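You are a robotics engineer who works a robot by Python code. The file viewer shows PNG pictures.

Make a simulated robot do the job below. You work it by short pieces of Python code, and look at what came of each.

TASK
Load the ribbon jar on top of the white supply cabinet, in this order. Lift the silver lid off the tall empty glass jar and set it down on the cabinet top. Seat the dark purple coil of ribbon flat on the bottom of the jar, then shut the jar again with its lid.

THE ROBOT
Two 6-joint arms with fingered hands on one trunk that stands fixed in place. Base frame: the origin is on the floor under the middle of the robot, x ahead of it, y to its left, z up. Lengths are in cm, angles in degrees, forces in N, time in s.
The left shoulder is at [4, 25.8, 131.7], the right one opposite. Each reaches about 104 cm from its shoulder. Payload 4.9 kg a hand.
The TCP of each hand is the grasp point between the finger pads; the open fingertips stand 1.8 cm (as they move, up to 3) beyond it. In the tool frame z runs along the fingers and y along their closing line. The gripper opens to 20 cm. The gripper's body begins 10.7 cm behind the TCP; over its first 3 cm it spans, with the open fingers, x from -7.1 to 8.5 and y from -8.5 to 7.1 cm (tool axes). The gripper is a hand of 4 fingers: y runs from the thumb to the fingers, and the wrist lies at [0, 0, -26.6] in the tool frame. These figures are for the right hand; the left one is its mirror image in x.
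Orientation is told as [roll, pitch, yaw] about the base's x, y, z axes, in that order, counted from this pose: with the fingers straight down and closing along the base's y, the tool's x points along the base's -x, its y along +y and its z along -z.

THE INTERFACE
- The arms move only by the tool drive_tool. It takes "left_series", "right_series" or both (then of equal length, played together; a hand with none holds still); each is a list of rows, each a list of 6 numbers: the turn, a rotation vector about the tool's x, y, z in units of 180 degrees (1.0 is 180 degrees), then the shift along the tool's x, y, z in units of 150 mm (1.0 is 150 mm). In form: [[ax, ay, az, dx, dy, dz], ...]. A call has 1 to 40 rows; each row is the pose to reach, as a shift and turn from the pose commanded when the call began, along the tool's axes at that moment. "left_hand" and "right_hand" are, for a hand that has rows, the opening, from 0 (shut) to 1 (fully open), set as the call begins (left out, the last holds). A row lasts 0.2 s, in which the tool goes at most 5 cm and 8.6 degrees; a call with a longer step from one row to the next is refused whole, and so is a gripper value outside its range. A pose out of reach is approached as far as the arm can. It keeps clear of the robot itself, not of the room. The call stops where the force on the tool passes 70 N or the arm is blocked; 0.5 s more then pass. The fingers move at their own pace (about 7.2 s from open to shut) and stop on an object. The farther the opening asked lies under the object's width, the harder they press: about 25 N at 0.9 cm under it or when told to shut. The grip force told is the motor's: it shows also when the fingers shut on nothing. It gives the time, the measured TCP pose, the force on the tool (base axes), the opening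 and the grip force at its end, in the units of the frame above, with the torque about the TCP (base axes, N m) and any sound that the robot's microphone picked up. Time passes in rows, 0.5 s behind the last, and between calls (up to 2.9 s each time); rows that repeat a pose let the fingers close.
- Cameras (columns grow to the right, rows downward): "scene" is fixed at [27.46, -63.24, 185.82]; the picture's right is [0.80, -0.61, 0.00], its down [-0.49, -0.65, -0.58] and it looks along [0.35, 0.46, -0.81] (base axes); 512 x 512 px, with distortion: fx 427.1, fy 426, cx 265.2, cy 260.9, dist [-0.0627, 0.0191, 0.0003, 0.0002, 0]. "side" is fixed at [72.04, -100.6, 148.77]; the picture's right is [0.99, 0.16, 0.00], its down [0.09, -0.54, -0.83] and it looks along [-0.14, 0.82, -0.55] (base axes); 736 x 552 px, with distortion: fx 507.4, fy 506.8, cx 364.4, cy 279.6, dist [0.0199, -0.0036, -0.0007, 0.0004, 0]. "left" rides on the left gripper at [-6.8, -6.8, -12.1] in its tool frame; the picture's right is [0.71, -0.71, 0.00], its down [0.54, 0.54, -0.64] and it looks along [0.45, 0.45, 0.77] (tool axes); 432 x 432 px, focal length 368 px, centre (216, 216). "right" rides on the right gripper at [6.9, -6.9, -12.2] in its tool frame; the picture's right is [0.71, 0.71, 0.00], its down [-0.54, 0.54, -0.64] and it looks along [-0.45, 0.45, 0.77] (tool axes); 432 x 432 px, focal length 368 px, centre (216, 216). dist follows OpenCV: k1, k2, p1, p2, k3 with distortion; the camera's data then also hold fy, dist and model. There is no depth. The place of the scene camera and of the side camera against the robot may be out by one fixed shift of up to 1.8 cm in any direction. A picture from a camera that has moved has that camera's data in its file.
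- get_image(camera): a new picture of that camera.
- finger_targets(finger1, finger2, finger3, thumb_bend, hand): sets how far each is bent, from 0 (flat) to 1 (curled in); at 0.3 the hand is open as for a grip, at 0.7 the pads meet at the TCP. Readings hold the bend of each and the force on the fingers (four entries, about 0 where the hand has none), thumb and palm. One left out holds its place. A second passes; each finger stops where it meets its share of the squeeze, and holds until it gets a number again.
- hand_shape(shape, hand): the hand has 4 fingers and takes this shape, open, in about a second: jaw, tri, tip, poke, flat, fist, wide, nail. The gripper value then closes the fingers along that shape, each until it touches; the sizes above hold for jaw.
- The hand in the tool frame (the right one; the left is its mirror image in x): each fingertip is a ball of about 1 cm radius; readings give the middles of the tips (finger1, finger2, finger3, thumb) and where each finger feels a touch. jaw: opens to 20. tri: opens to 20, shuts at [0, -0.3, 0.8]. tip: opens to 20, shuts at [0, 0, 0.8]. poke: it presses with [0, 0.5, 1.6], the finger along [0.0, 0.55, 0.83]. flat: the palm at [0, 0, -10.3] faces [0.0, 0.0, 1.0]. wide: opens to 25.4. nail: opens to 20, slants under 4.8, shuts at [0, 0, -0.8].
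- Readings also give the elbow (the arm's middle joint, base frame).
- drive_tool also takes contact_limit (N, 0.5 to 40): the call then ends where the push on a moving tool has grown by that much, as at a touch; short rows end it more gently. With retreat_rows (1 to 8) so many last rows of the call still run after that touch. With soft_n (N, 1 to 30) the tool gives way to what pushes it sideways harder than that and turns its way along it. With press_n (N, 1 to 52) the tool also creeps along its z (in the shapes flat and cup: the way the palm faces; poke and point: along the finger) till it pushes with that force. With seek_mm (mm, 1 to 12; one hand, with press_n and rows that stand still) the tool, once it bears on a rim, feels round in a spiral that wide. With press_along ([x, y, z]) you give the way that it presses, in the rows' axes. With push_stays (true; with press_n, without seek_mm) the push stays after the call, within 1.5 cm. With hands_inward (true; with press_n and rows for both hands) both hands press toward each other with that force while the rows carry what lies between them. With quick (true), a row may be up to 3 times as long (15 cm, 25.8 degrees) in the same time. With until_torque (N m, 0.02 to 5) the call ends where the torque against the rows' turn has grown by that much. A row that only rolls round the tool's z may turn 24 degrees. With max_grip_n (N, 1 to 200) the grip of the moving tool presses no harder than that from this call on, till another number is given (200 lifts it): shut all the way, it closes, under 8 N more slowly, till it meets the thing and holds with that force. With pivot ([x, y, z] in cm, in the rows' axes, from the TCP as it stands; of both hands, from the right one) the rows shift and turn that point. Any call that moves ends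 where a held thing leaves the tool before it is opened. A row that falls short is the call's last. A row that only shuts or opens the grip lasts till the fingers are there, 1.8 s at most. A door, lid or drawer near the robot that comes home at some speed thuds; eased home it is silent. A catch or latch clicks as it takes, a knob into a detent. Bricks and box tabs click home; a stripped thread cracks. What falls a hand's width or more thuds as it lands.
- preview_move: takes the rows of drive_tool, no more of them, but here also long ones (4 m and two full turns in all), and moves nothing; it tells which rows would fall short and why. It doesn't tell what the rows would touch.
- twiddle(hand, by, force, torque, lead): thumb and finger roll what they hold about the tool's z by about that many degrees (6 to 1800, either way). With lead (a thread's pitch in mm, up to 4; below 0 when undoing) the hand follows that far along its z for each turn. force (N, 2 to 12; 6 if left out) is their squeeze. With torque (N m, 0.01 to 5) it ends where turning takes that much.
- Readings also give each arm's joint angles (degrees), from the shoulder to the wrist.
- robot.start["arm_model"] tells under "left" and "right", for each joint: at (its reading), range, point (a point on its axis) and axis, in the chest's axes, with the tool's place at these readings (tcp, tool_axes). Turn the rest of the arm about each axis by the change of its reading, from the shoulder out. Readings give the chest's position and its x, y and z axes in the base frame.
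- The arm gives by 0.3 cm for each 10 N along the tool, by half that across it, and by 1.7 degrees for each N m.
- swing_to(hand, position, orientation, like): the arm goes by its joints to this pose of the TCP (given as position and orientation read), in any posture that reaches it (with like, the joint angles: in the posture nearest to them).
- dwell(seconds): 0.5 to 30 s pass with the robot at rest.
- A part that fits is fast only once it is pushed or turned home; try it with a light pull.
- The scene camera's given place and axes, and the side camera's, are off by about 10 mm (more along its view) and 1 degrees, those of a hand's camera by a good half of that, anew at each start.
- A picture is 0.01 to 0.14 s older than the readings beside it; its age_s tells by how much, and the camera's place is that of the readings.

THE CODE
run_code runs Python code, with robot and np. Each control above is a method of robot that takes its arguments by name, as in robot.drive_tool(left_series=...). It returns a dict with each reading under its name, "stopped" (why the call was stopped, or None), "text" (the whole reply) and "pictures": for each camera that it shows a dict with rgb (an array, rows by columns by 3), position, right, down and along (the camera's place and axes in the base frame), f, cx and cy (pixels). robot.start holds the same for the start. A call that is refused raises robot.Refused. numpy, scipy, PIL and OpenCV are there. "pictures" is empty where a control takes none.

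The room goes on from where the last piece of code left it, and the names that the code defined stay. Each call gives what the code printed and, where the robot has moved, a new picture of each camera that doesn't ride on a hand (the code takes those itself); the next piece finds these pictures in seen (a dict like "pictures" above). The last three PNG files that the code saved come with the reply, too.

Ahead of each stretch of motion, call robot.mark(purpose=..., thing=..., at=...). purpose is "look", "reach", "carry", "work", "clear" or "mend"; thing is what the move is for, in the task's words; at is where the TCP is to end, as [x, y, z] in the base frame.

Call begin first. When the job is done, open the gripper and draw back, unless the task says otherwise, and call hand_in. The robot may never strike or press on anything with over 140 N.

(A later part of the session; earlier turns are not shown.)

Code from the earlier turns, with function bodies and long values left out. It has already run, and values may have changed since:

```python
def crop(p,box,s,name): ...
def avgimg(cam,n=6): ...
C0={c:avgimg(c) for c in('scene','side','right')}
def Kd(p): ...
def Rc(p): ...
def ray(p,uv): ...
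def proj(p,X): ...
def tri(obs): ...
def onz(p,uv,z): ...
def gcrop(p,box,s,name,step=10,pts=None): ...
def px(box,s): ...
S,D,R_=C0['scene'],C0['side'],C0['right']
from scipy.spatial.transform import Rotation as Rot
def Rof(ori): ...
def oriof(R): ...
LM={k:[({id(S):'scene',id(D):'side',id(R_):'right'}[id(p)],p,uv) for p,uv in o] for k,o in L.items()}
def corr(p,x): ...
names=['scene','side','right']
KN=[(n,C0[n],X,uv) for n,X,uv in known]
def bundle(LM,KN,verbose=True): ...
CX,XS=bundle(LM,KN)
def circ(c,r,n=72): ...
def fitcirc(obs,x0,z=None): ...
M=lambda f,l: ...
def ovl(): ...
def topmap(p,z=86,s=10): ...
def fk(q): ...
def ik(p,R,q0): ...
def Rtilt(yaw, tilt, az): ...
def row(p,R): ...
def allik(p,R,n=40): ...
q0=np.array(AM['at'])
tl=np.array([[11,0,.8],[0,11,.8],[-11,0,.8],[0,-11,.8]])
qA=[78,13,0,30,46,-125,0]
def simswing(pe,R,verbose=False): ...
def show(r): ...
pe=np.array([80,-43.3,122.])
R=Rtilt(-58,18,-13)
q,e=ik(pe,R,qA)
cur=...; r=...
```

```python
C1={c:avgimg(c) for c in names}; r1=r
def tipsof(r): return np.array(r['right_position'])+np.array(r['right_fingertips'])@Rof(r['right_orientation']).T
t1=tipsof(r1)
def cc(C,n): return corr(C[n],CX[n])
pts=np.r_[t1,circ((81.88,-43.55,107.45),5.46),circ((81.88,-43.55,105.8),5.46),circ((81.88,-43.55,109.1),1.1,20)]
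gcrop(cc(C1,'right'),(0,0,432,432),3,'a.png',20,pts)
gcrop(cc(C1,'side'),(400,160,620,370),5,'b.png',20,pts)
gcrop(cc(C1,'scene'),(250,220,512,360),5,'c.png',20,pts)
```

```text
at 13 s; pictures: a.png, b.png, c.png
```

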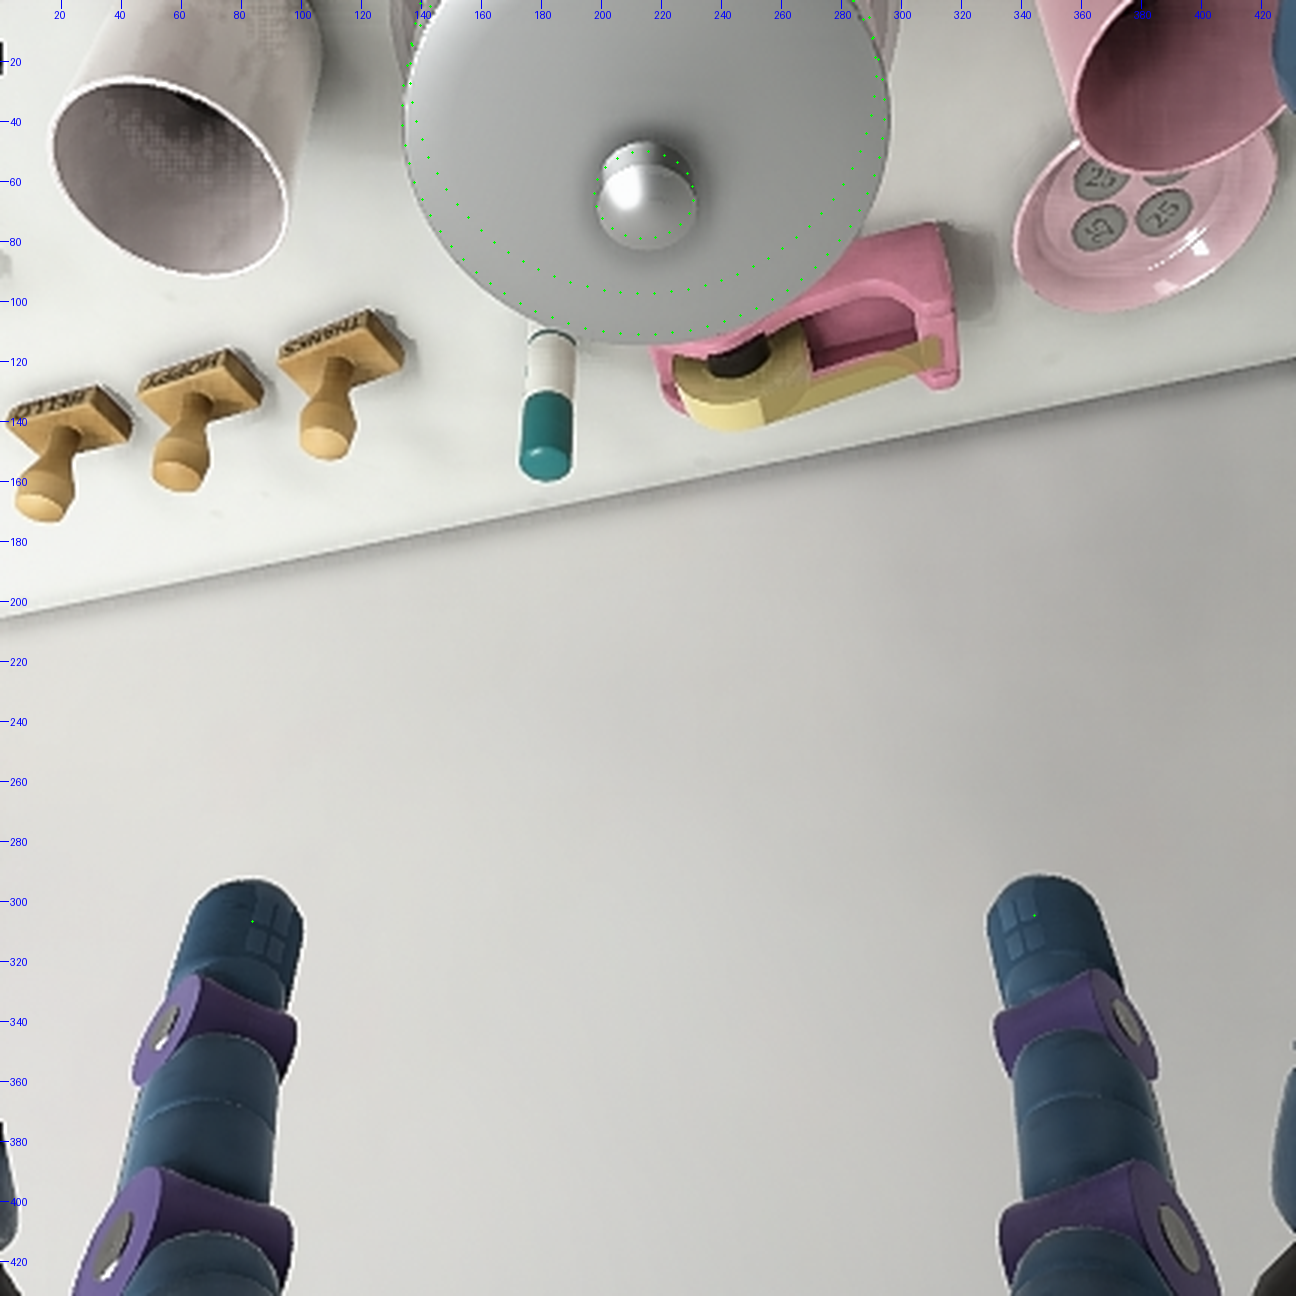

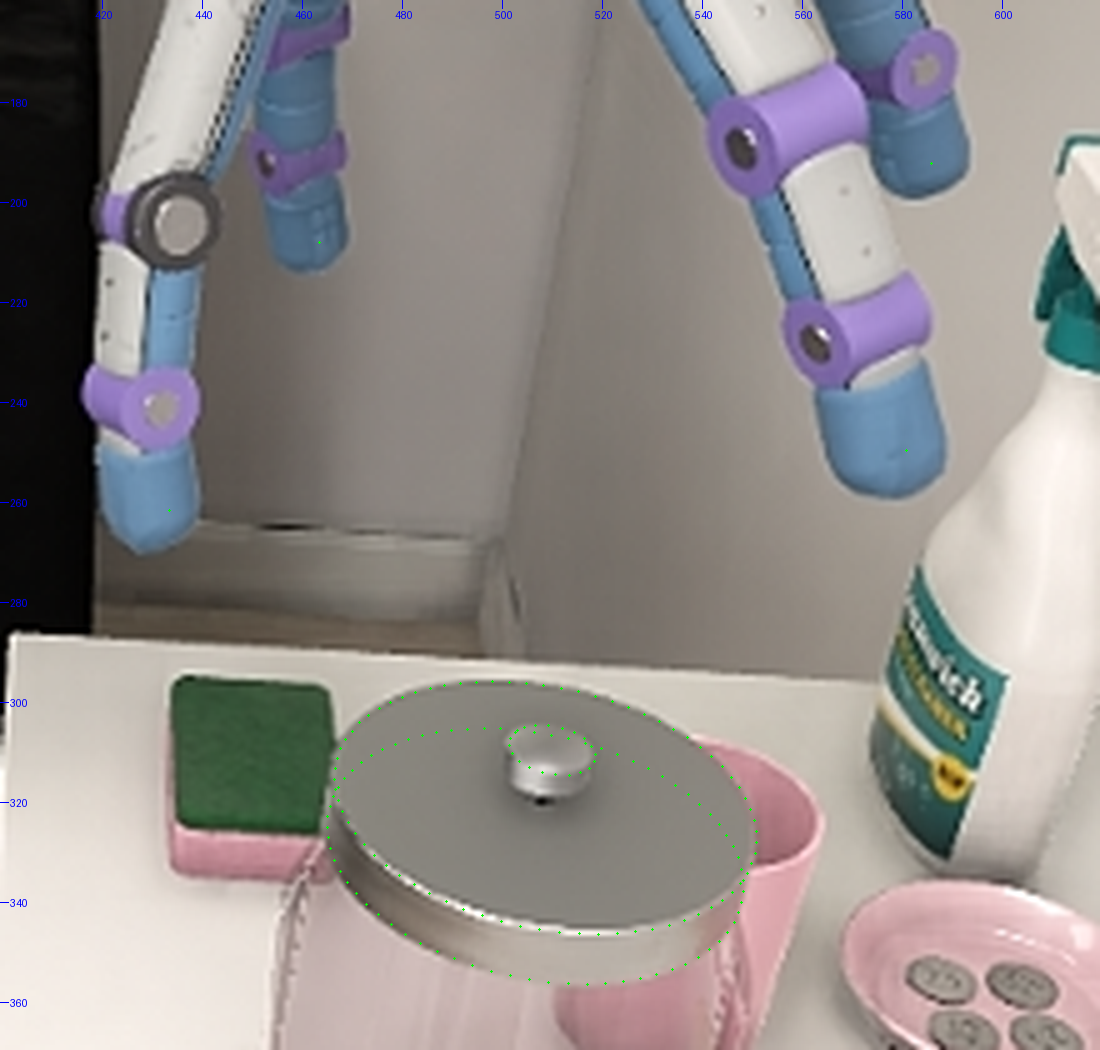

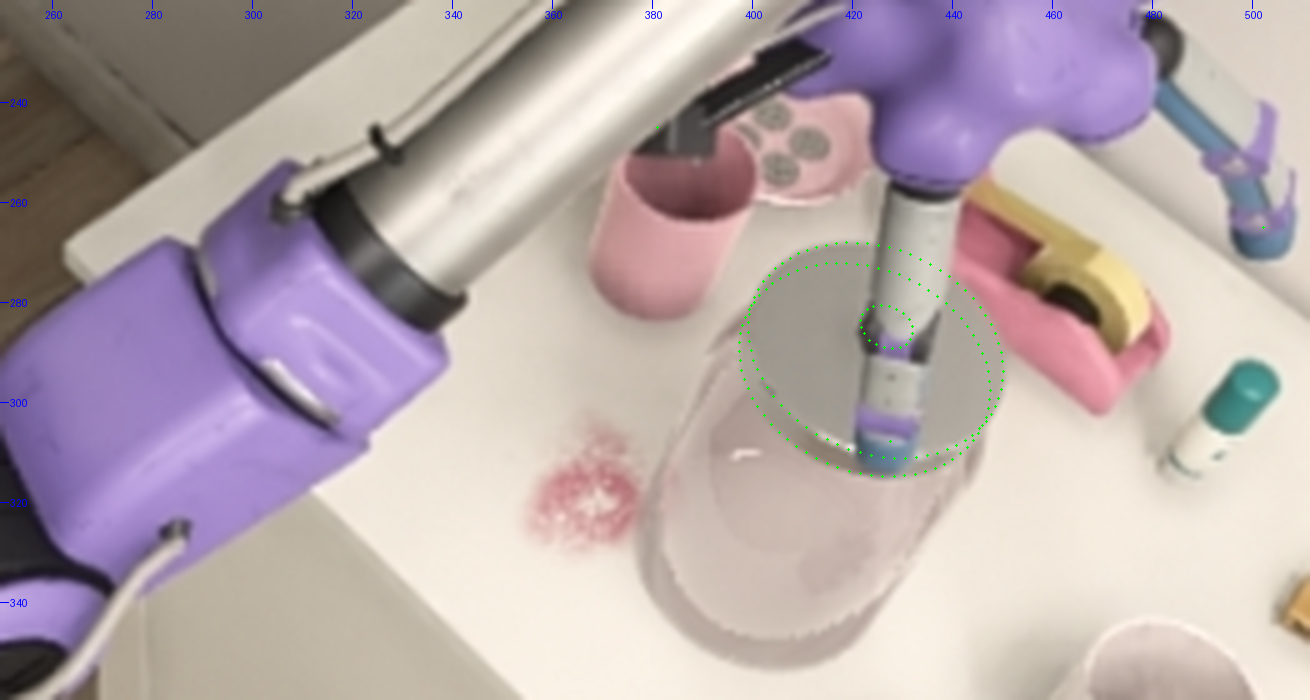

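```python
a=px((0,0),3);b=px((400,160),5);c=px((250,220),5)
H=C1['right']
LM['knobtop'].append(('right',H,a(647,207)))
LM['whitecup'].append(('right',H,a(170,176)))
LM['glue'].append(('right',H,a(545,462)))
LM['coin'].append(('right',H,a(1101,178)))
LM['corner'].append(('scene',S,c(62,247)))
LM['coin2']=[('right',H,a(1099,227)),('scene',S,c(812,143)),('side',D,b(1022,989))]
for i,uv in enumerate(((308,236),(921,156),(888,445),(151,507))): KN.append(('side',D,t1[i],b(*uv)))
KN.append(('scene',S,t1[2],c(1262,230)));KN.append(('scene',S,t1[3],c(885,447)))
CX,XS=bundle(LM,KN)
Sc,Dc,Rcam=[corr(C0[n],CX[n]) for n in names];H1=cc(C1,'right')
a0=px((370,260),8);b0=px((435,285),7);c0=px((40,190),6)
print('lid top',fitcirc([(Sc,M(a0,[(400,68),(300,95),(238,210),(300,345),(480,410),(600,375),(649,280),(590,145)])),
 (Dc,M(b0,[(450,77),(300,112),(219,215),(300,345),(560,431),(750,390),(812,300),(720,155),(600,99)])),
 (Rcam,M(c0,[(397,1070),(480,992),(600,973),(780,1012),(853,1100),(780,1178),(650,1195),(480,1155)])),
 (H1,M(a,[(436,2),(403,120),(440,240),(525,317),(645,346),(760,322),(850,243),(890,120),(858,2)]))],[82,-43,107,5.5]))
print('lid low',fitcirc([(Sc,M(a0,[(228,260),(270,355),(350,418),(460,445),(550,428)])),
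 (Dc,M(b0,[(208,300),(260,400),(400,478),(560,506),(700,485),(770,435)])),
 (Rcam,M(c0,[(415,985),(480,930),(600,905),(750,930),(830,985)]))],[82,-43,105,5.5]))
print('coil top',fitcirc([(Sc,M(a0,[(312,975),(345,900),(420,870),(520,905),(596,1030),(560,1115),(480,1141),(370,1098)])),
 (Rcam,M(c0,[(92,268),(130,205),(215,181),(330,212),(391,305),(350,372),(260,391),(150,352)]))],[74,-57,91,4.5]))
```

```text
{'scene': array([-1.56, -0.9 , -0.44,  0.48,  0.96,  0.32]), 'side': array([-0.53, -0.7 ,  0.47, -0.12, -0.51, -0.04]), 'right': array([ 0.03, -0.48, -0.23,  0.13, -0.17, -0.22])} rms 0.6104912658384772
knobtop [ 82.13 -43.6  109.02] [0.13 0.1  0.13] [[-0.1, -0.5], [0.9, -0.1], [-0.2, 0.2], [-0.1, -0.5]]
lidc [ 82.17 -43.6  107.15] [0.11 0.14 0.14] [[0.5, 0.2], [-0.1, 0.0], [0.3, 0.1]]
coiltop [ 74.33 -57.51  90.66] [0.12 0.13 0.21] [[0.1, -0.1], [0.3, -0.4], [-0.3, -0.9]]
corner [65.24 -6.29 85.97] [0.17 0.3  0.28] [[-0.2, 0.1], [0.1, -0.1], [0.5, -0.3]]
stain [ 77.9  -36.1   85.95] [0.16 0.19 0.24] [[0.8, -0.6], [-0.4, 0.2], [0.2, -0.1]]
sponge [ 75.85 -17.38  88.76] [0.16 0.23 0.25] [[-0.0, 0.1], [0.1, -0.2], [-0.1, -0.2]]
pinkcup [ 90.73 -27.38  95.83] [0.53 0.26 0.45] [[0.3, 0.3], [0.3, 0.1]]
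whitecup [ 86.7  -61.82  95.78] [0.12 0.11 0.18] [[-0.3, 0.7], [-0.4, -0.1], [-0.6, -0.6], [0.5, 1.1]]
doorknob [ 67.12 -56.75  71.96] [0.14 0.15 0.29] [[-0.5, 0.6], [0.2, -0.0], [-0.0, 0.3]]
coin [101.19 -27.3   86.84] [0.25 0.24 0.35] [[-0.4, -0.1], [0.8, -0.5], [-0.4, -0.4]]
glue [104.2  -53.64  95.49] [0.15 0.12 0.2 ] [[0.4, 0.1], [-0.0, -0.1], [0.1, -0.2]]
m1 [33.2  81.85 83.46] [0.29 1.2  0.66] [[-0.1, 0.4], [0.3, -0.2]]
m2 [45.91 93.66 83.9 ] [0.28 1.3  0.66] [[0.1, -0.1], [-0.1, 0.1]]
coin2 [102.18 -27.73  89.21] [0.3  0.24 0.43] [[0.0, 1.6], [-0.9, -0.3], [-0.9, 0.9]]
[[-0.5, 0.3], [-0.5, -0.3], [1.2, 0.3], [-0.4, -0.3], [-0.6, 0.4], [0.1, -0.5], [-0.3, 0.1], [0.1, 0.0], [0.6, 0.5], [0.3, -0.3], [0.0, 0.5], [-1.1, 0.2], [-1.6, -0.4], [-0.4, 0.0], [1.4, 2.0], [-0.9, 1.9], [0.5, 0.7], [-0.3, 0.5], [0.2, -0.1], [1.3, -0.3], [-0.5, 0.1], [0.5, -0.6]]
lid top (array([ 82.14, -43.56, 107.38,   5.52]), np.float64(0.093))
lid low (array([ 82.06, -43.71, 105.69,   5.46]), np.float64(0.078))
coil top (array([ 74.59, -57.43,  90.41,   3.97]), np.float64(0.075))
at 13 s; pictures: none, as the robot has not moved
```

```python
from scipy.spatial.transform import Slerp
from scipy.interpolate import PchipInterpolator
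def path(wps,n):
    ps=np.array([cur['p']]+[w[0] for w in wps],float); Rs=Rot.from_matrix([cur['R']]+[w[1] for w in wps])
    d=np.linalg.norm(np.diff(ps,axis=0),axis=1)+np.degrees((Rs[:-1].inv()*Rs[1:]).magnitude())*.3+1e-6
    s=np.r_[0,np.cumsum(d)];s/=s[-1]
    u=np.arange(1,n+1)/n; u=np.clip(u*u*(3-2*u),0,1)
    return list(zip(PchipInterpolator(s,ps)(u),Slerp(s,Rs)(u).as_matrix()))
def check(pth,q):
    out=[]
    for p,R in pth:
        q,e=ik(p,R,q);out.append((q,e))
    Q=np.array([o[0] for o in out]); print('ik err',max(o[1] for o in out),'min',Q.min(0),'max',Q.max(0))
def go(wps,n,hand=None,hold=0,dry=False,**kw):
    global cur,r
    pth=path(wps,n); pth+=[pth[-1]]*hold; rows=[[float(x) for x in row(p,R)] for p,R in pth]
    if dry:
        check(pth,r['right_joint angles']); print(robot.preview_move(right_series=rows)['text']); return pth
    if hand is not None: kw['right_hand']=hand
    r=robot.drive_tool(right_series=rows,**kw)
    if r['stopped']: cur={'p':np.array(r['right_position']),'R':Rof(r['right_orientation'])}
    else: cur={'p':pth[-1][0],'R':pth[-1][1]}
    show(r); return r
RL=Rtilt(-58,8,-13); KN0=np.array([82.15,-43.6,108.7])
p=KN0+[0,0,1.5]-1.3*RL[:,2]
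go([(p,RL)],28,dry=True)
robot.mark(purpose='reach',thing='silver lid',at=p.tolist())
go([(p,RL)],28,hand=4/20)
print(tipsof(r).round(2))
C2={c:avgimg(c,3) for c in names};r2=r
pts=np.r_[tipsof(r),circ((82.15,-43.6,107.35),5.5),circ((82.15,-43.6,109.0),1.1,20)]
gcrop(cc(C2,'right'),(0,0,432,432),2,'a.png',20,pts)
gcrop(cc(C2,'side'),(420,200,600,370),5,'b.png',20,pts)
```

```text
ik err 0.0 min [  73.8   13.2    0.    27.    45.3 -144.2   -1.2] max [  80.4   14.4    0.    54.7   61.4 -123.8   14.1]
every row is in reach
right fingertips at the last pose, as now bent (base frame): [[76.3, -34.3, 109.6], [91.3, -37.8, 111.8], [87.8, -52.8, 111.8], [72.8, -49.4, 109.6]]
{'stopped': None, 't': 21.2, 'right_position': [81.99, -43.55, 111.46], 'right_orientation': [5.6, -5.7, -58.3], 'right_force': [0.3, 0.7, 0.0], 'right_torque': [0.02, 0.01, -0.01], 'right_opening': 3.97, 'right_grasp_force': 0.1, 'right_shape': 'jaw', 'right_bend': [0.62, 0.62, 0.62, 0.62], 'right_finger forces': [0.1, 0.0, 0.1, 0.1, 0.1, 0.0], 'right_fingertips': [[2.88, 0.03, 0.85], [-0.02, 2.81, 0.73], [-2.84, -0.02, 0.84], [-0.06, -3.03, 0.79]], 'right_joint angles': [80.3, 13.1, 0.0, 27.2, 45.2, -123.9, -1.1], 'right_elbow': [40.19, -34.42, 128.8]}
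["right joints allow a turn about the tool's z of: [170.0, -170.0]"]
[[ 80.62 -41.12 110.34]
 [ 84.46 -42.1  111.01]
 [ 83.57 -45.99 110.91]
 [ 79.58 -45.24 110.39]]
at 21 s; pictures: scene, side, a.png, b.png
```

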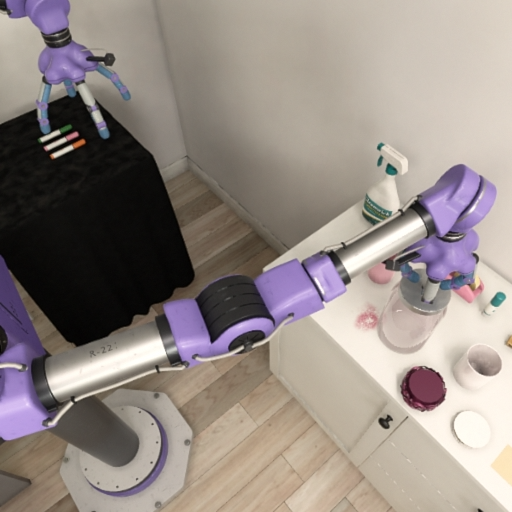

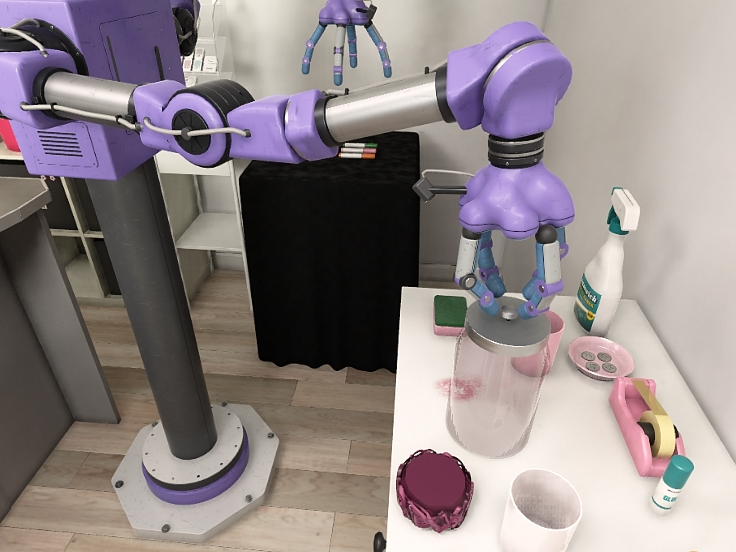

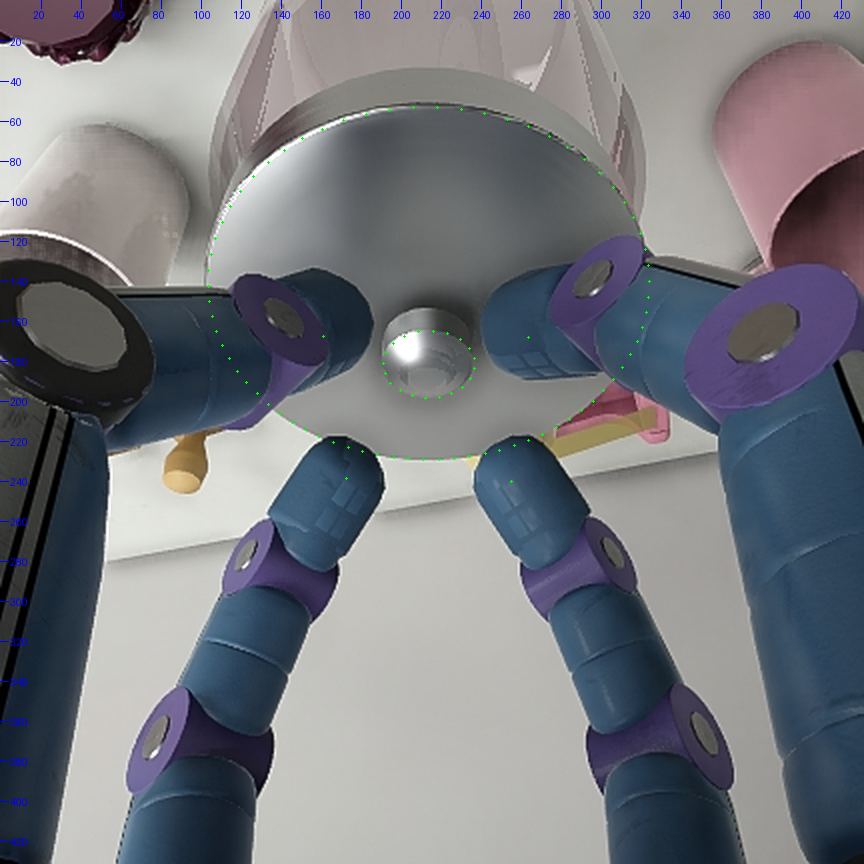

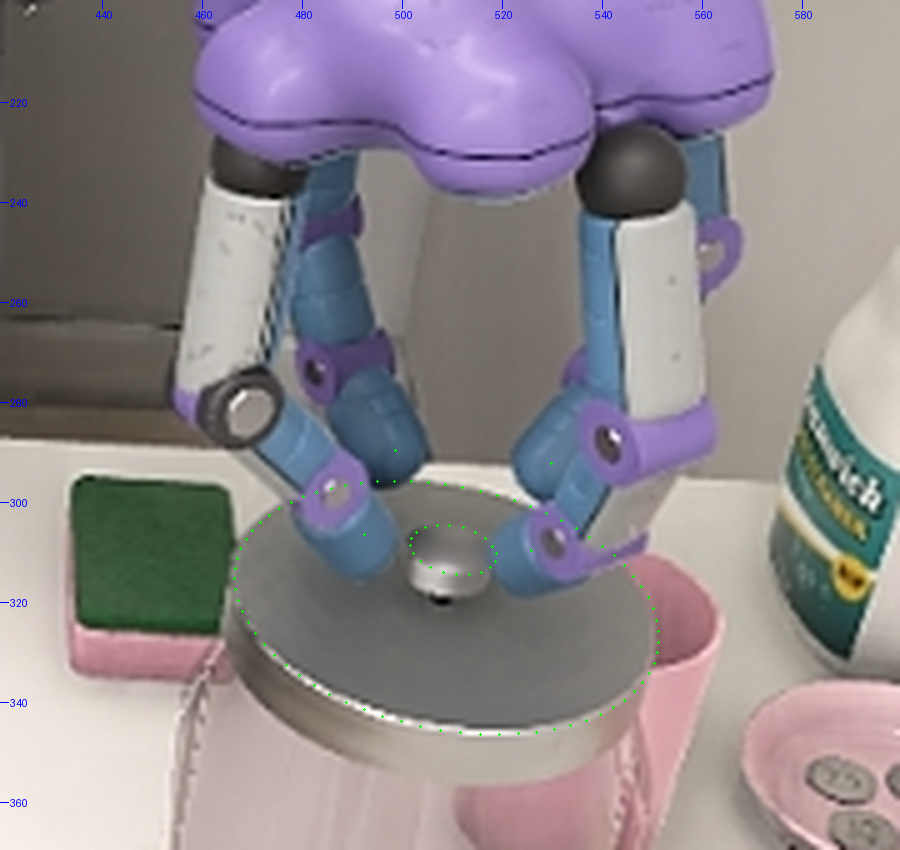

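```python
p=np.array([82.15,-43.6,108.75])-0.8*RL[:,2]
robot.mark(purpose='reach',thing='silver lid',at=p.tolist())
go([(p,RL)],5,hand=3.3/20,contact_limit=4)
if not r['stopped']:
    go([(p,RL)],1,hand=0.0,max_grip_n=16)
PLID=p.copy()
print(tipsof(r).round(2))
def look(pts=None,sidebox=(400,200,620,470),s=4):
    C={c:avgimg(c,3) for c in names}
    gcrop(cc(C,'right'),(0,0,432,432),2,'a.png',20,pts)
    gcrop(cc(C,'side'),sidebox,s,'b.png',20,pts)
    return C
C3=look(np.r_[tipsof(r),circ((82.15,-43.6,107.35),5.5)]);r3=r
```

```text
{'stopped': None, 't': 22.8, 'right_position': [81.91, -43.51, 109.73], 'right_orientation': [5.6, -5.9, -58.3], 'right_force': [0.4, 0.5, 3.2], 'right_torque': [-0.02, 0.01, 0.0], 'right_opening': 3.33, 'right_grasp_force': 0.1, 'right_shape': 'jaw', 'right_bend': [0.64, 0.63, 0.63, 0.63], 'right_finger forces': [0.5, 0.0, 0.0, 0.1, 2.1, 0.1], 'right_fingertips': [[2.48, 0.0, 0.81], [0.0, 2.61, 0.73], [-2.68, 0.1, 0.93], [-0.03, -2.49, 0.71]], 'right_touch': [[2.29, -0.64, 1.93], None, None, [0.59, -2.56, 1.88]], 'right_joint angles': [78.4, 13.1, 0.0, 28.1, 44.7, -122.4, -1.9], 'right_elbow': [40.31, -34.32, 127.45]}
["right joints allow a turn about the tool's z of: [170.0, -170.0]"]
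{'stopped': None, 't': 24.3, 'right_position': [81.99, -43.56, 109.62], 'right_orientation': [5.5, -5.9, -58.3], 'right_force': [0.3, 0.8, 0.0], 'right_mean force': [-0.06, -0.16, 2.69], 'right_torque': [-0.02, 0.04, 0.01], 'right_opening': 1.98, 'right_grasp_force': 11.2, 'right_shape': 'jaw', 'right_bend': [0.67, 0.67, 0.67, 0.66], 'right_finger forces': [11.5, 11.6, 11.7, 0.0, 14.7, 0.0], 'right_fingertips': [[1.7, 0.01, 0.68], [-0.09, 1.79, 0.77], [-1.83, -0.08, 0.87], [0.01, -1.79, 0.73]], 'right_touch': [[1.0, 0.01, 0.77], [0.04, 1.09, 0.69], [-1.22, 0.05, 0.7], [0.09, -1.22, 0.89]], 'right_joint angles': [78.6, 13.1, 0.0, 27.5, 44.4, -122.0, -2.1], 'right_elbow': [40.18, -34.62, 127.72]}
["right joints allow a turn about the tool's z of: [170.0, -170.0]"]
[[ 81.2  -42.14 108.77]
 [ 83.65 -42.71 109.04]
 [ 83.   -45.18 108.94]
 [ 80.58 -44.53 108.73]]
at 24 s; pictures: scene, side, a.png, b.png
```

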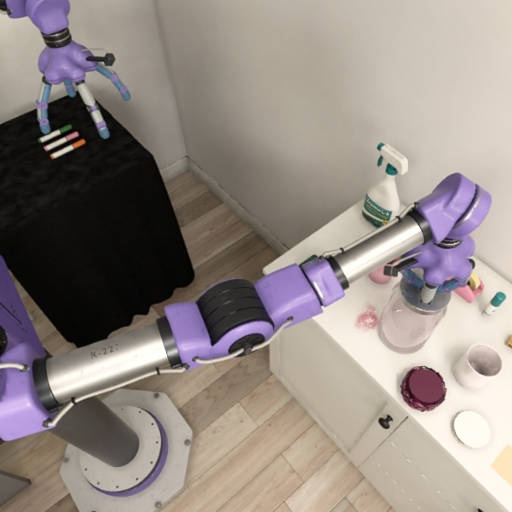

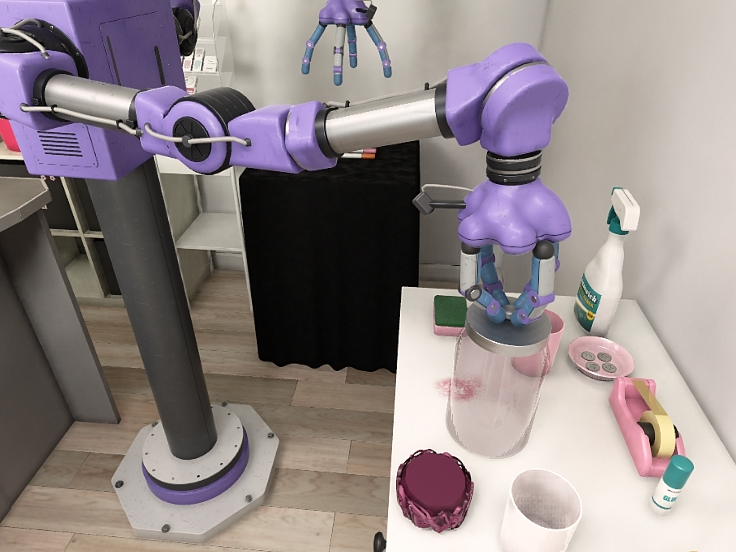

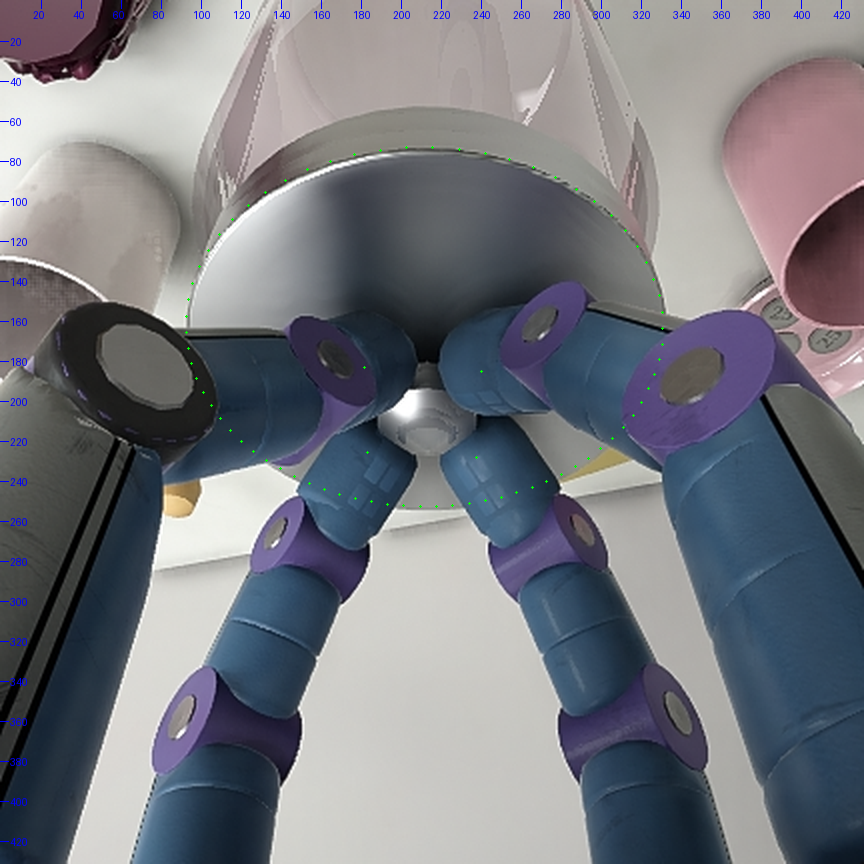

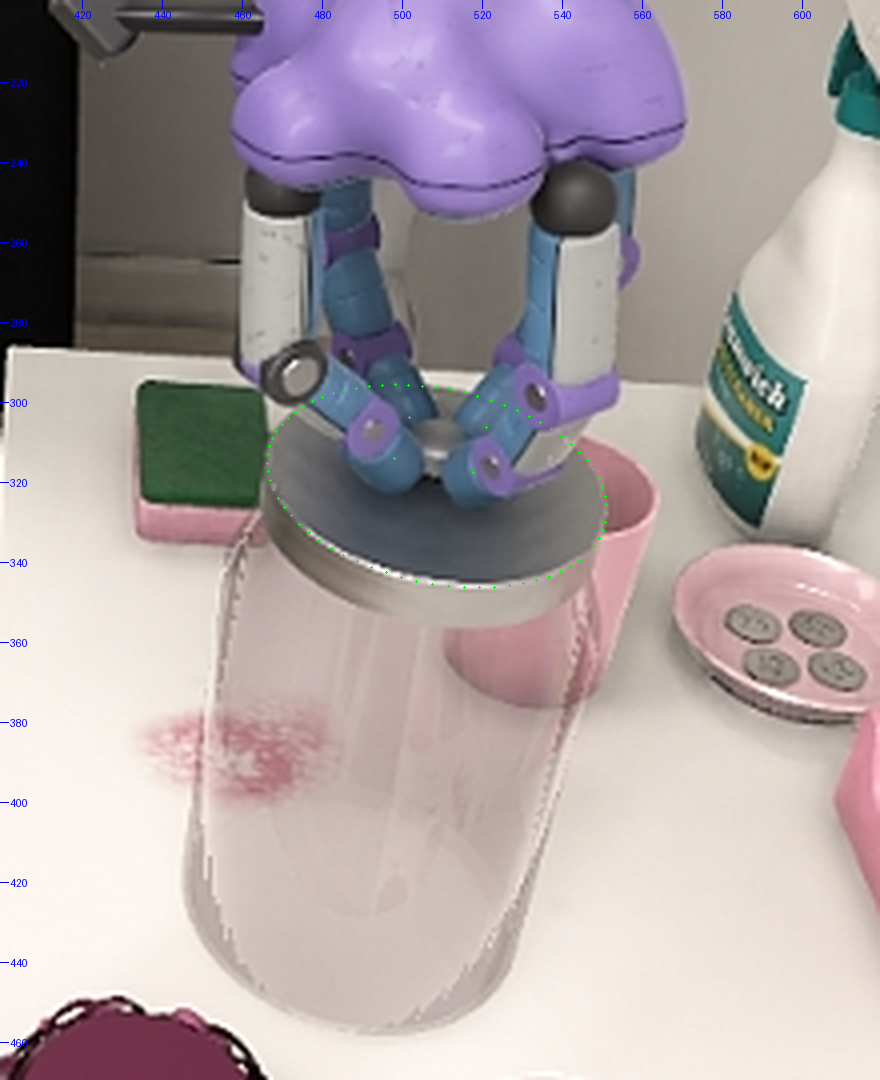

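```python
p=PLID+[0,0,3.8]
robot.mark(purpose='carry',thing='silver lid',at=p.tolist())
go([(p,RL)],9,contact_limit=7)
C4=look(np.r_[tipsof(r),circ((82.15,-43.6,107.35+3.75),5.5)]);r4=r
```

```text
{'stopped': None, 't': 26.6, 'right_position': [81.99, -43.56, 113.3], 'right_orientation': [5.7, -5.8, -58.4], 'right_force': [-0.2, -0.1, -0.1], 'right_torque': [-0.02, 0.02, -0.02], 'right_opening': 1.98, 'right_grasp_force': 16.3, 'right_shape': 'jaw', 'right_bend': [0.68, 0.67, 0.67, 0.66], 'right_finger forces': [13.5, 13.3, 14.6, 0.1, 13.3, 0.0], 'right_fingertips': [[1.7, 0.01, 0.68], [-0.03, 1.82, 0.74], [-1.83, -0.08, 0.87], [0.01, -1.79, 0.73]], 'right_touch': [[1.02, 0.0, 0.73], [-0.01, 1.12, 0.69], [-1.19, 0.08, 0.71], [0.0, -1.12, 0.85]], 'right_joint angles': [83.1, 13.0, 0.0, 24.7, 44.7, -124.1, -1.2], 'right_elbow': [40.4, -34.26, 130.68]}
["right joints allow a turn about the tool's z of: [170.0, -170.0]"]
at 27 s; pictures: scene, side, a.png, b.png
```

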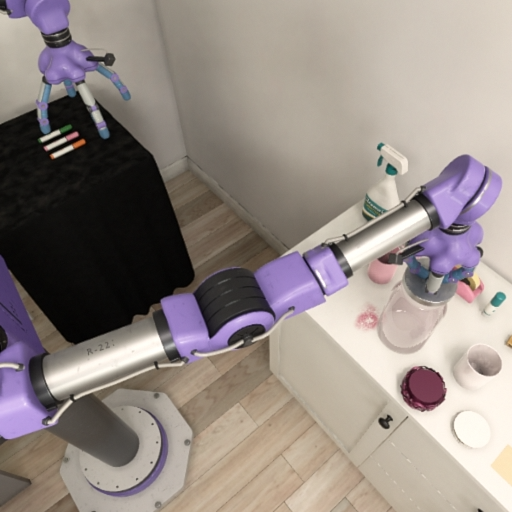

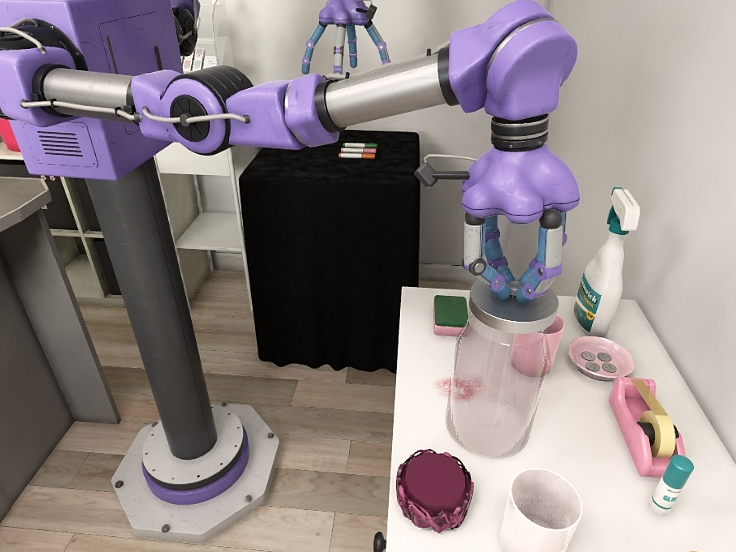

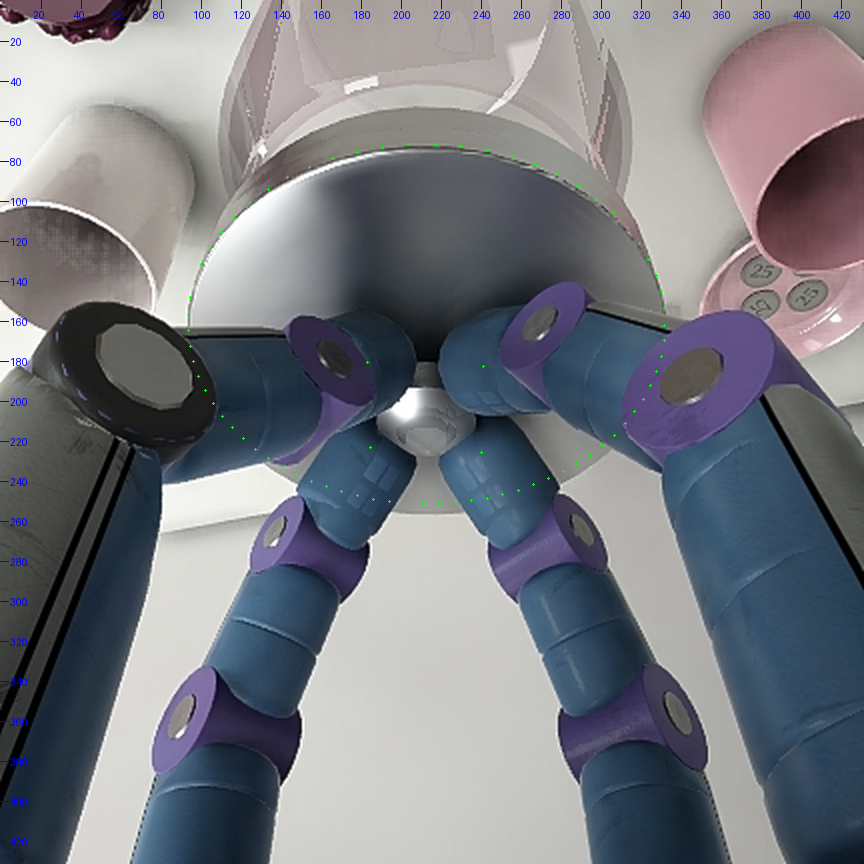

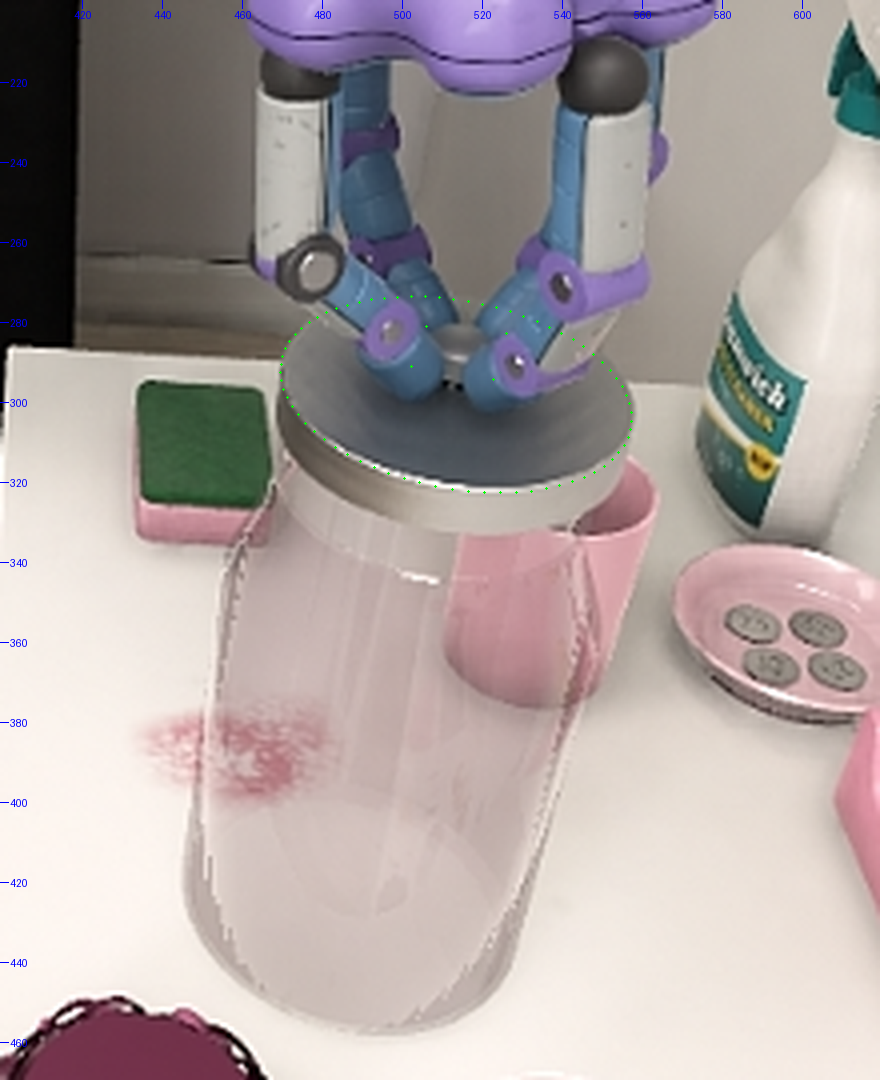

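```python
PS=np.array([73.0,-29.0,89.85])
W=[([82,-35,113.3],RL),([81.5,-28,109],RL),([77.5,-28,100],RL),([73.4,-28.9,93.2],RL),(PS+[0,0,1.0],RL)]
pth=go(W,22,dry=True)
q=r['right_joint angles']
for p,R in pth:
    q,e=ik(p,R,q);print(p.round(1),q,e,np.hypot(p[0]-82.05,p[1]+43.6).round(1))
```

```text
ik err 0.0 min [  41.4    1.2    0.    25.1   45.1 -135.9   -0.7] max [  82.8   12.9    0.    70.    50.6 -124.5   17.6]
every row is in reach
right fingertips at the last pose, as now bent (base frame): [[72.2, -27.6, 90.0], [74.6, -28.1, 90.3], [74.1, -30.5, 90.2], [71.6, -30.0, 90.0]]
[ 82.  -43.3 113.3] [  82.8   12.9    0.    25.1   45.1 -124.5   -0.7] 0.0 0.3
[ 82.  -42.7 113.3] [  82.    12.4    0.    26.6   45.9 -125.7    0.5] 0.0 0.9
[ 82.  -41.6 113.3] [  81.    11.7    0.    28.7   47.  -127.4    2.4] 0.0 2.0
[ 82.  -40.2 113.3] [  79.9   10.7    0.    30.9   48.1 -129.3    4.6] 0.0 3.4
[ 82.  -38.5 113.3] [  78.8    9.5    0.    33.1   49.1 -131.1    7. ] 0.0 5.1
[ 82.  -36.7 113.3] [  77.8    8.1    0.    35.1   49.9 -132.8    9.4] 0.0 6.9
[ 82.  -34.7 113.3] [  77.     6.5    0.    36.8   50.4 -134.3   11.8] 0.0 8.9
[ 81.9 -32.3 112.7] [  75.4    4.6    0.    38.9   50.6 -135.4   14.3] 0.0 11.3
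[ 81.8 -29.7 111.3] [  73.2    2.6    0.    41.2   50.1 -135.6   16.2] 0.0 13.9
[ 81.6 -28.1 109.5] [  70.9    1.2    0.    43.2   49.1 -135.    16.8] 0.0 15.5
[ 81.2 -28.  107.7] [  68.2    1.2    0.    45.7   48.9 -134.7   16.7] 0.0 15.6
[ 80.3 -28.  105.5] [  64.2    1.2    0.    50.    49.4 -135.2   17.1] 0.0 15.7
[ 79.1 -28.  103. ] [  59.8    1.2    0.    54.7   49.9 -135.8   17.5] 0.0 15.9
[ 77.9 -28.  100.7] [  55.8    1.3    0.    58.8   50.  -135.8   17.6] 0.0 16.2
[ 76.7 -28.1  98.7] [  52.3    1.4    0.    62.1   50.  -135.7   17.5] 0.0 16.4
[ 75.5 -28.3  97. ] [  49.     1.7    0.    65.6   50.4 -135.9   17.6] 0.0 16.6
[ 74.4 -28.6  95.4] [  46.2    2.1    0.    68.2   50.6 -135.5   17.3] 0.0 16.8
[ 73.6 -28.8  94. ] [  44.1    2.3    0.    69.7   50.1 -134.4   16.5] 0.0 17.0
[ 73.3 -28.9  92.7] [  42.8    2.4    0.    70.    49.1 -132.8   15.4] 0.0 17.1
[ 73.1 -29.   91.7] [  42.     2.5    0.    70.    48.1 -131.3   14.4] 0.0 17.1
[ 73.  -29.   91.1] [  41.5    2.5    0.    69.8   47.4 -130.2   13.7] 0.0 17.2
[ 73.  -29.   90.9] [  41.4    2.5    0.    69.7   47.2 -129.8   13.4] 0.0 17.2
at 27 s; pictures: scene, side
```

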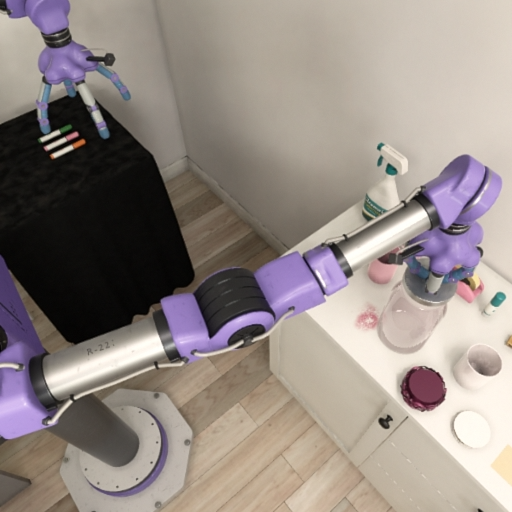

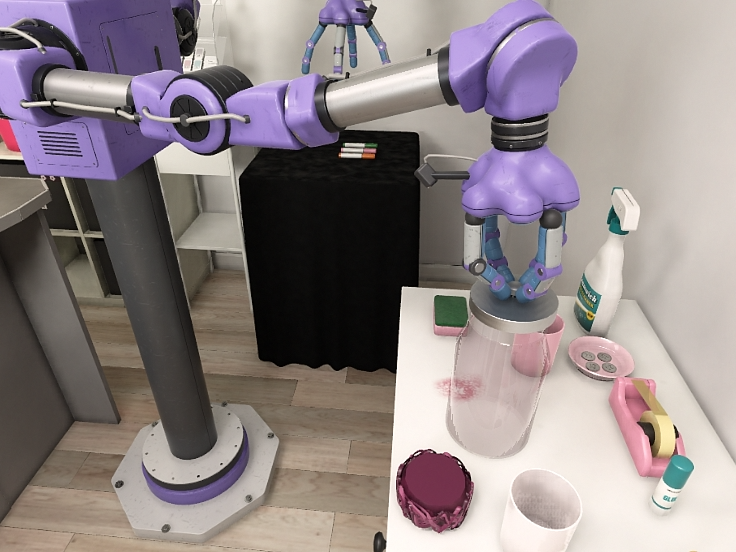

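```python
robot.mark(purpose='carry',thing='silver lid',at=PS.tolist())
go(W,22)
if not r['stopped']:
    go([(PS+[0,0,-0.35],RL)],7,contact_limit=2.5)
C5=look(np.r_[tipsof(r),circ((82.1,-43.6,107.1),5.2)]);r5=r
```

```text
{'stopped': None, 't': 31.2, 'right_position': [72.95, -28.9, 90.77], 'right_orientation': [5.5, -5.5, -58.3], 'right_force': [-0.1, -0.2, 0.2], 'right_torque': [-0.04, 0.03, -0.01], 'right_opening': 1.98, 'right_grasp_force': 16.1, 'right_shape': 'jaw', 'right_bend': [0.68, 0.67, 0.67, 0.66], 'right_finger forces': [13.4, 13.3, 14.3, 0.0, 14.0, 0.0], 'right_fingertips': [[1.7, 0.01, 0.68], [-0.03, 1.82, 0.74], [-1.83, -0.08, 0.87], [0.01, -1.79, 0.73]], 'right_touch': [[0.97, 0.03, 0.8], [0.02, 1.13, 0.71], [-1.14, 0.02, 0.66], [-0.01, -1.18, 0.79]], 'right_joint angles': [41.6, 2.4, 0.0, 69.4, 47.3, -129.9, 13.6], 'right_elbow': [31.26, -27.46, 106.11]}
["right joints allow a turn about the tool's z of: [150.0, -180.0]"]
{'stopped': "stopped in row 7 (right hand): the force on the tool changed by as much as was asked; the commanded pose now lies on the row's line, as far along as the tool got", 't': 33.0, 'right_position': [73.06, -28.88, 89.82], 'right_orientation': [5.5, -5.4, -58.3], 'right_force': [0.6, -0.9, -0.3], 'right_torque': [-0.04, 0.04, 0.01], 'right_opening': 1.99, 'right_grasp_force': 16.4, 'right_shape': 'jaw', 'right_bend': [0.68, 0.67, 0.67, 0.66], 'right_finger forces': [13.5, 13.7, 14.4, 0.0, 15.3, 0.1], 'right_fingertips': [[1.7, 0.01, 0.68], [-0.03, 1.82, 0.74], [-1.83, -0.08, 0.87], [0.01, -1.79, 0.73]], 'right_touch': [[0.99, -0.04, 0.81], [-0.03, 1.11, 0.63], [-1.18, 0.03, 0.6], [-0.05, -1.09, 0.76]], 'right_joint angles': [41.2, 2.4, 0.0, 68.7, 46.1, -128.2, 12.5], 'right_elbow': [31.12, -27.19, 105.88]}
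["right joints allow a turn about the tool's z of: [160.0, -180.0]", "stopped in row 7 (right hand): the force on the tool changed by as much as was asked; the commanded pose now lies on the row's line, as far along as the tool got"]
at 33 s; pictures: scene, side, a.png, b.png
```

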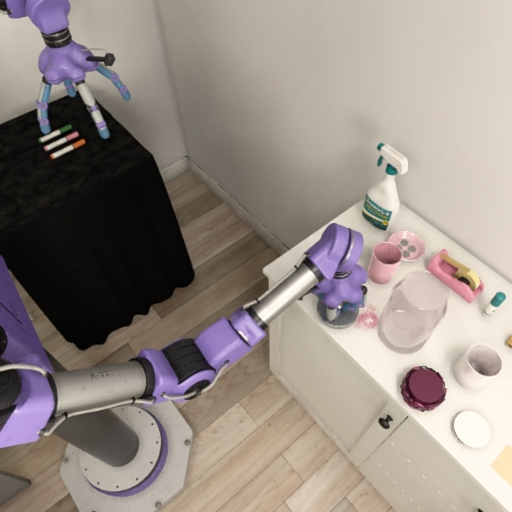

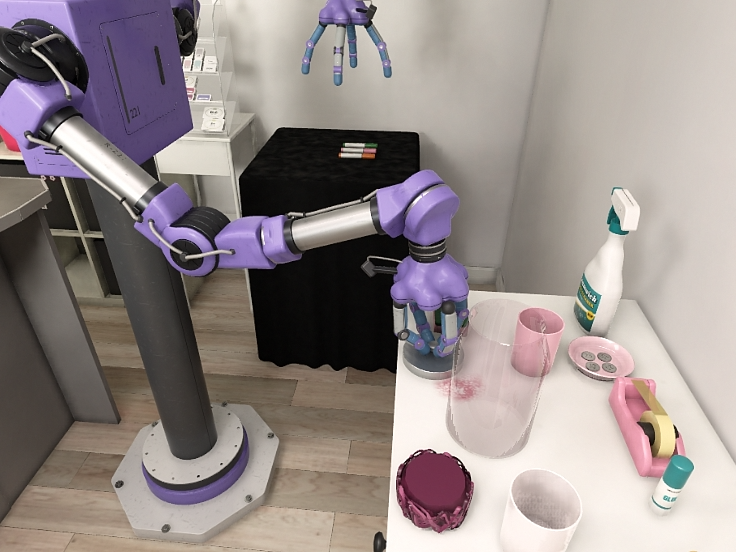

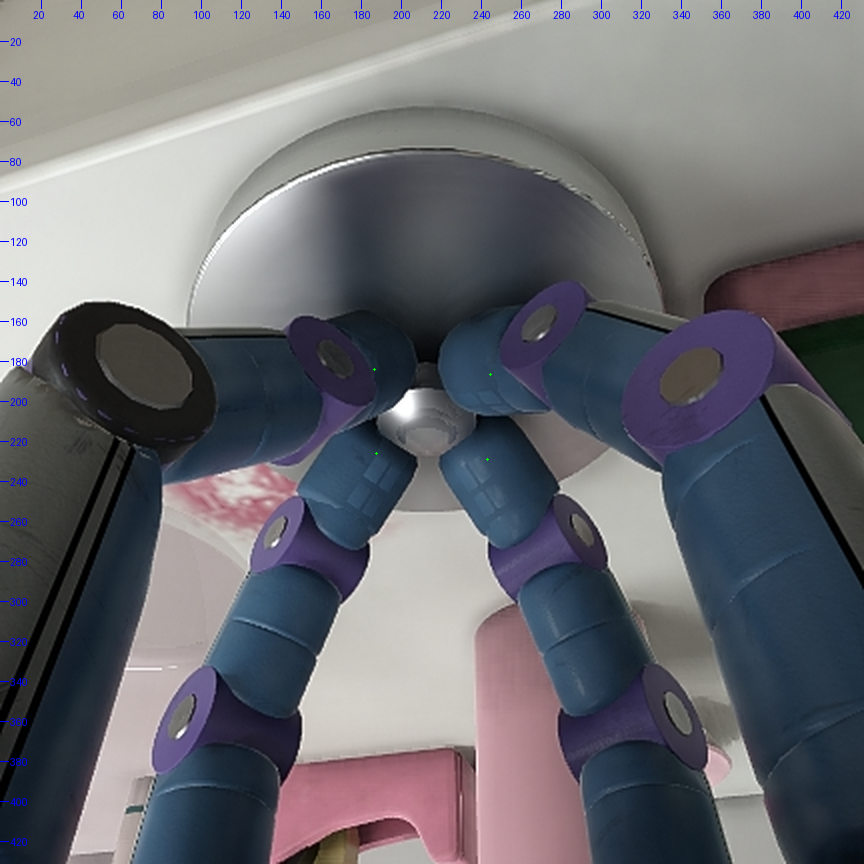

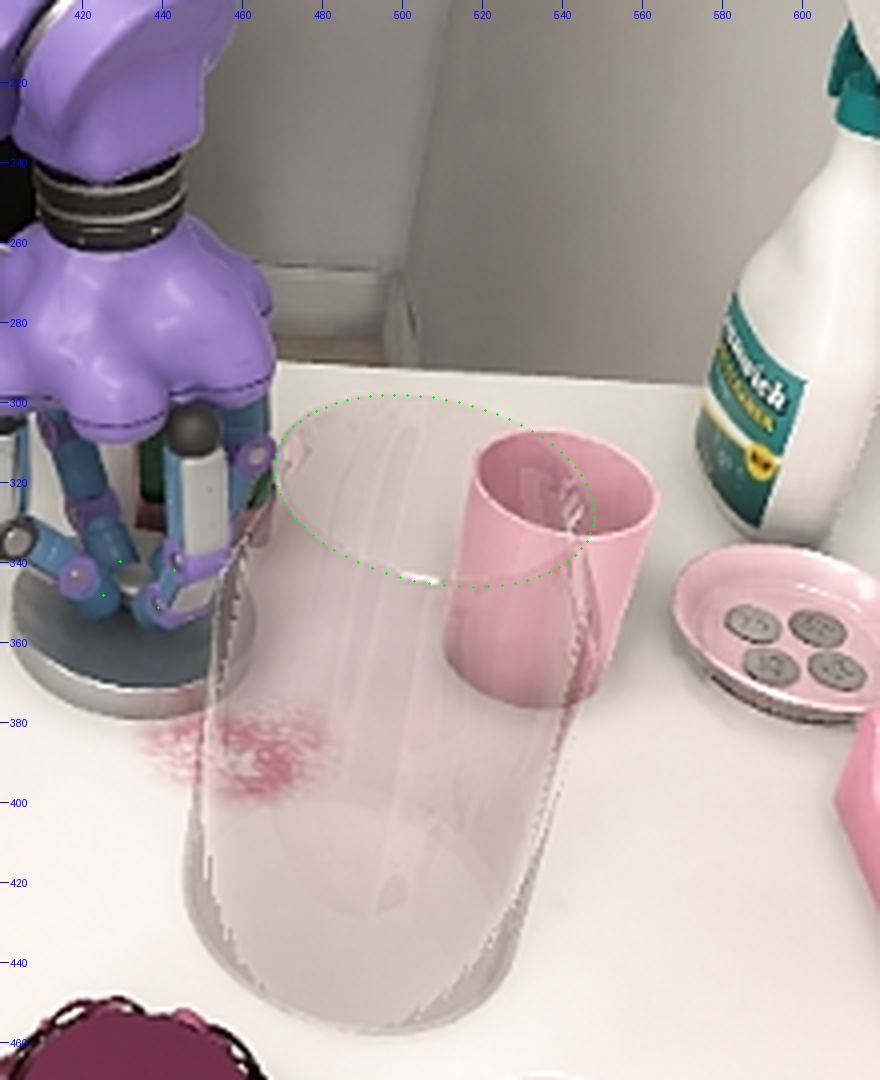

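```python
PS_set=cur['p'].copy()
S5=corr(avgimg('scene',14),CX['scene']);D5=corr(avgimg('side',14),CX['side'])
def enh(p,lo,hi):
    q=dict(p);q['rgb']=np.clip((p['rgb'].astype(float)-lo)*255/(hi-lo),0,255).astype(np.uint8);return q
gcrop(enh(D5,150,240),(450,285,565,385),10,'a.png',10)
gcrop(enh(S5,150,240),(385,258,460,325),14,'b.png',10)
gcrop(enh(D5,0,180),(388,440,482,542),10,'c.png',10)
```

```text
at 33 s; pictures: a.png, b.png, c.png
```

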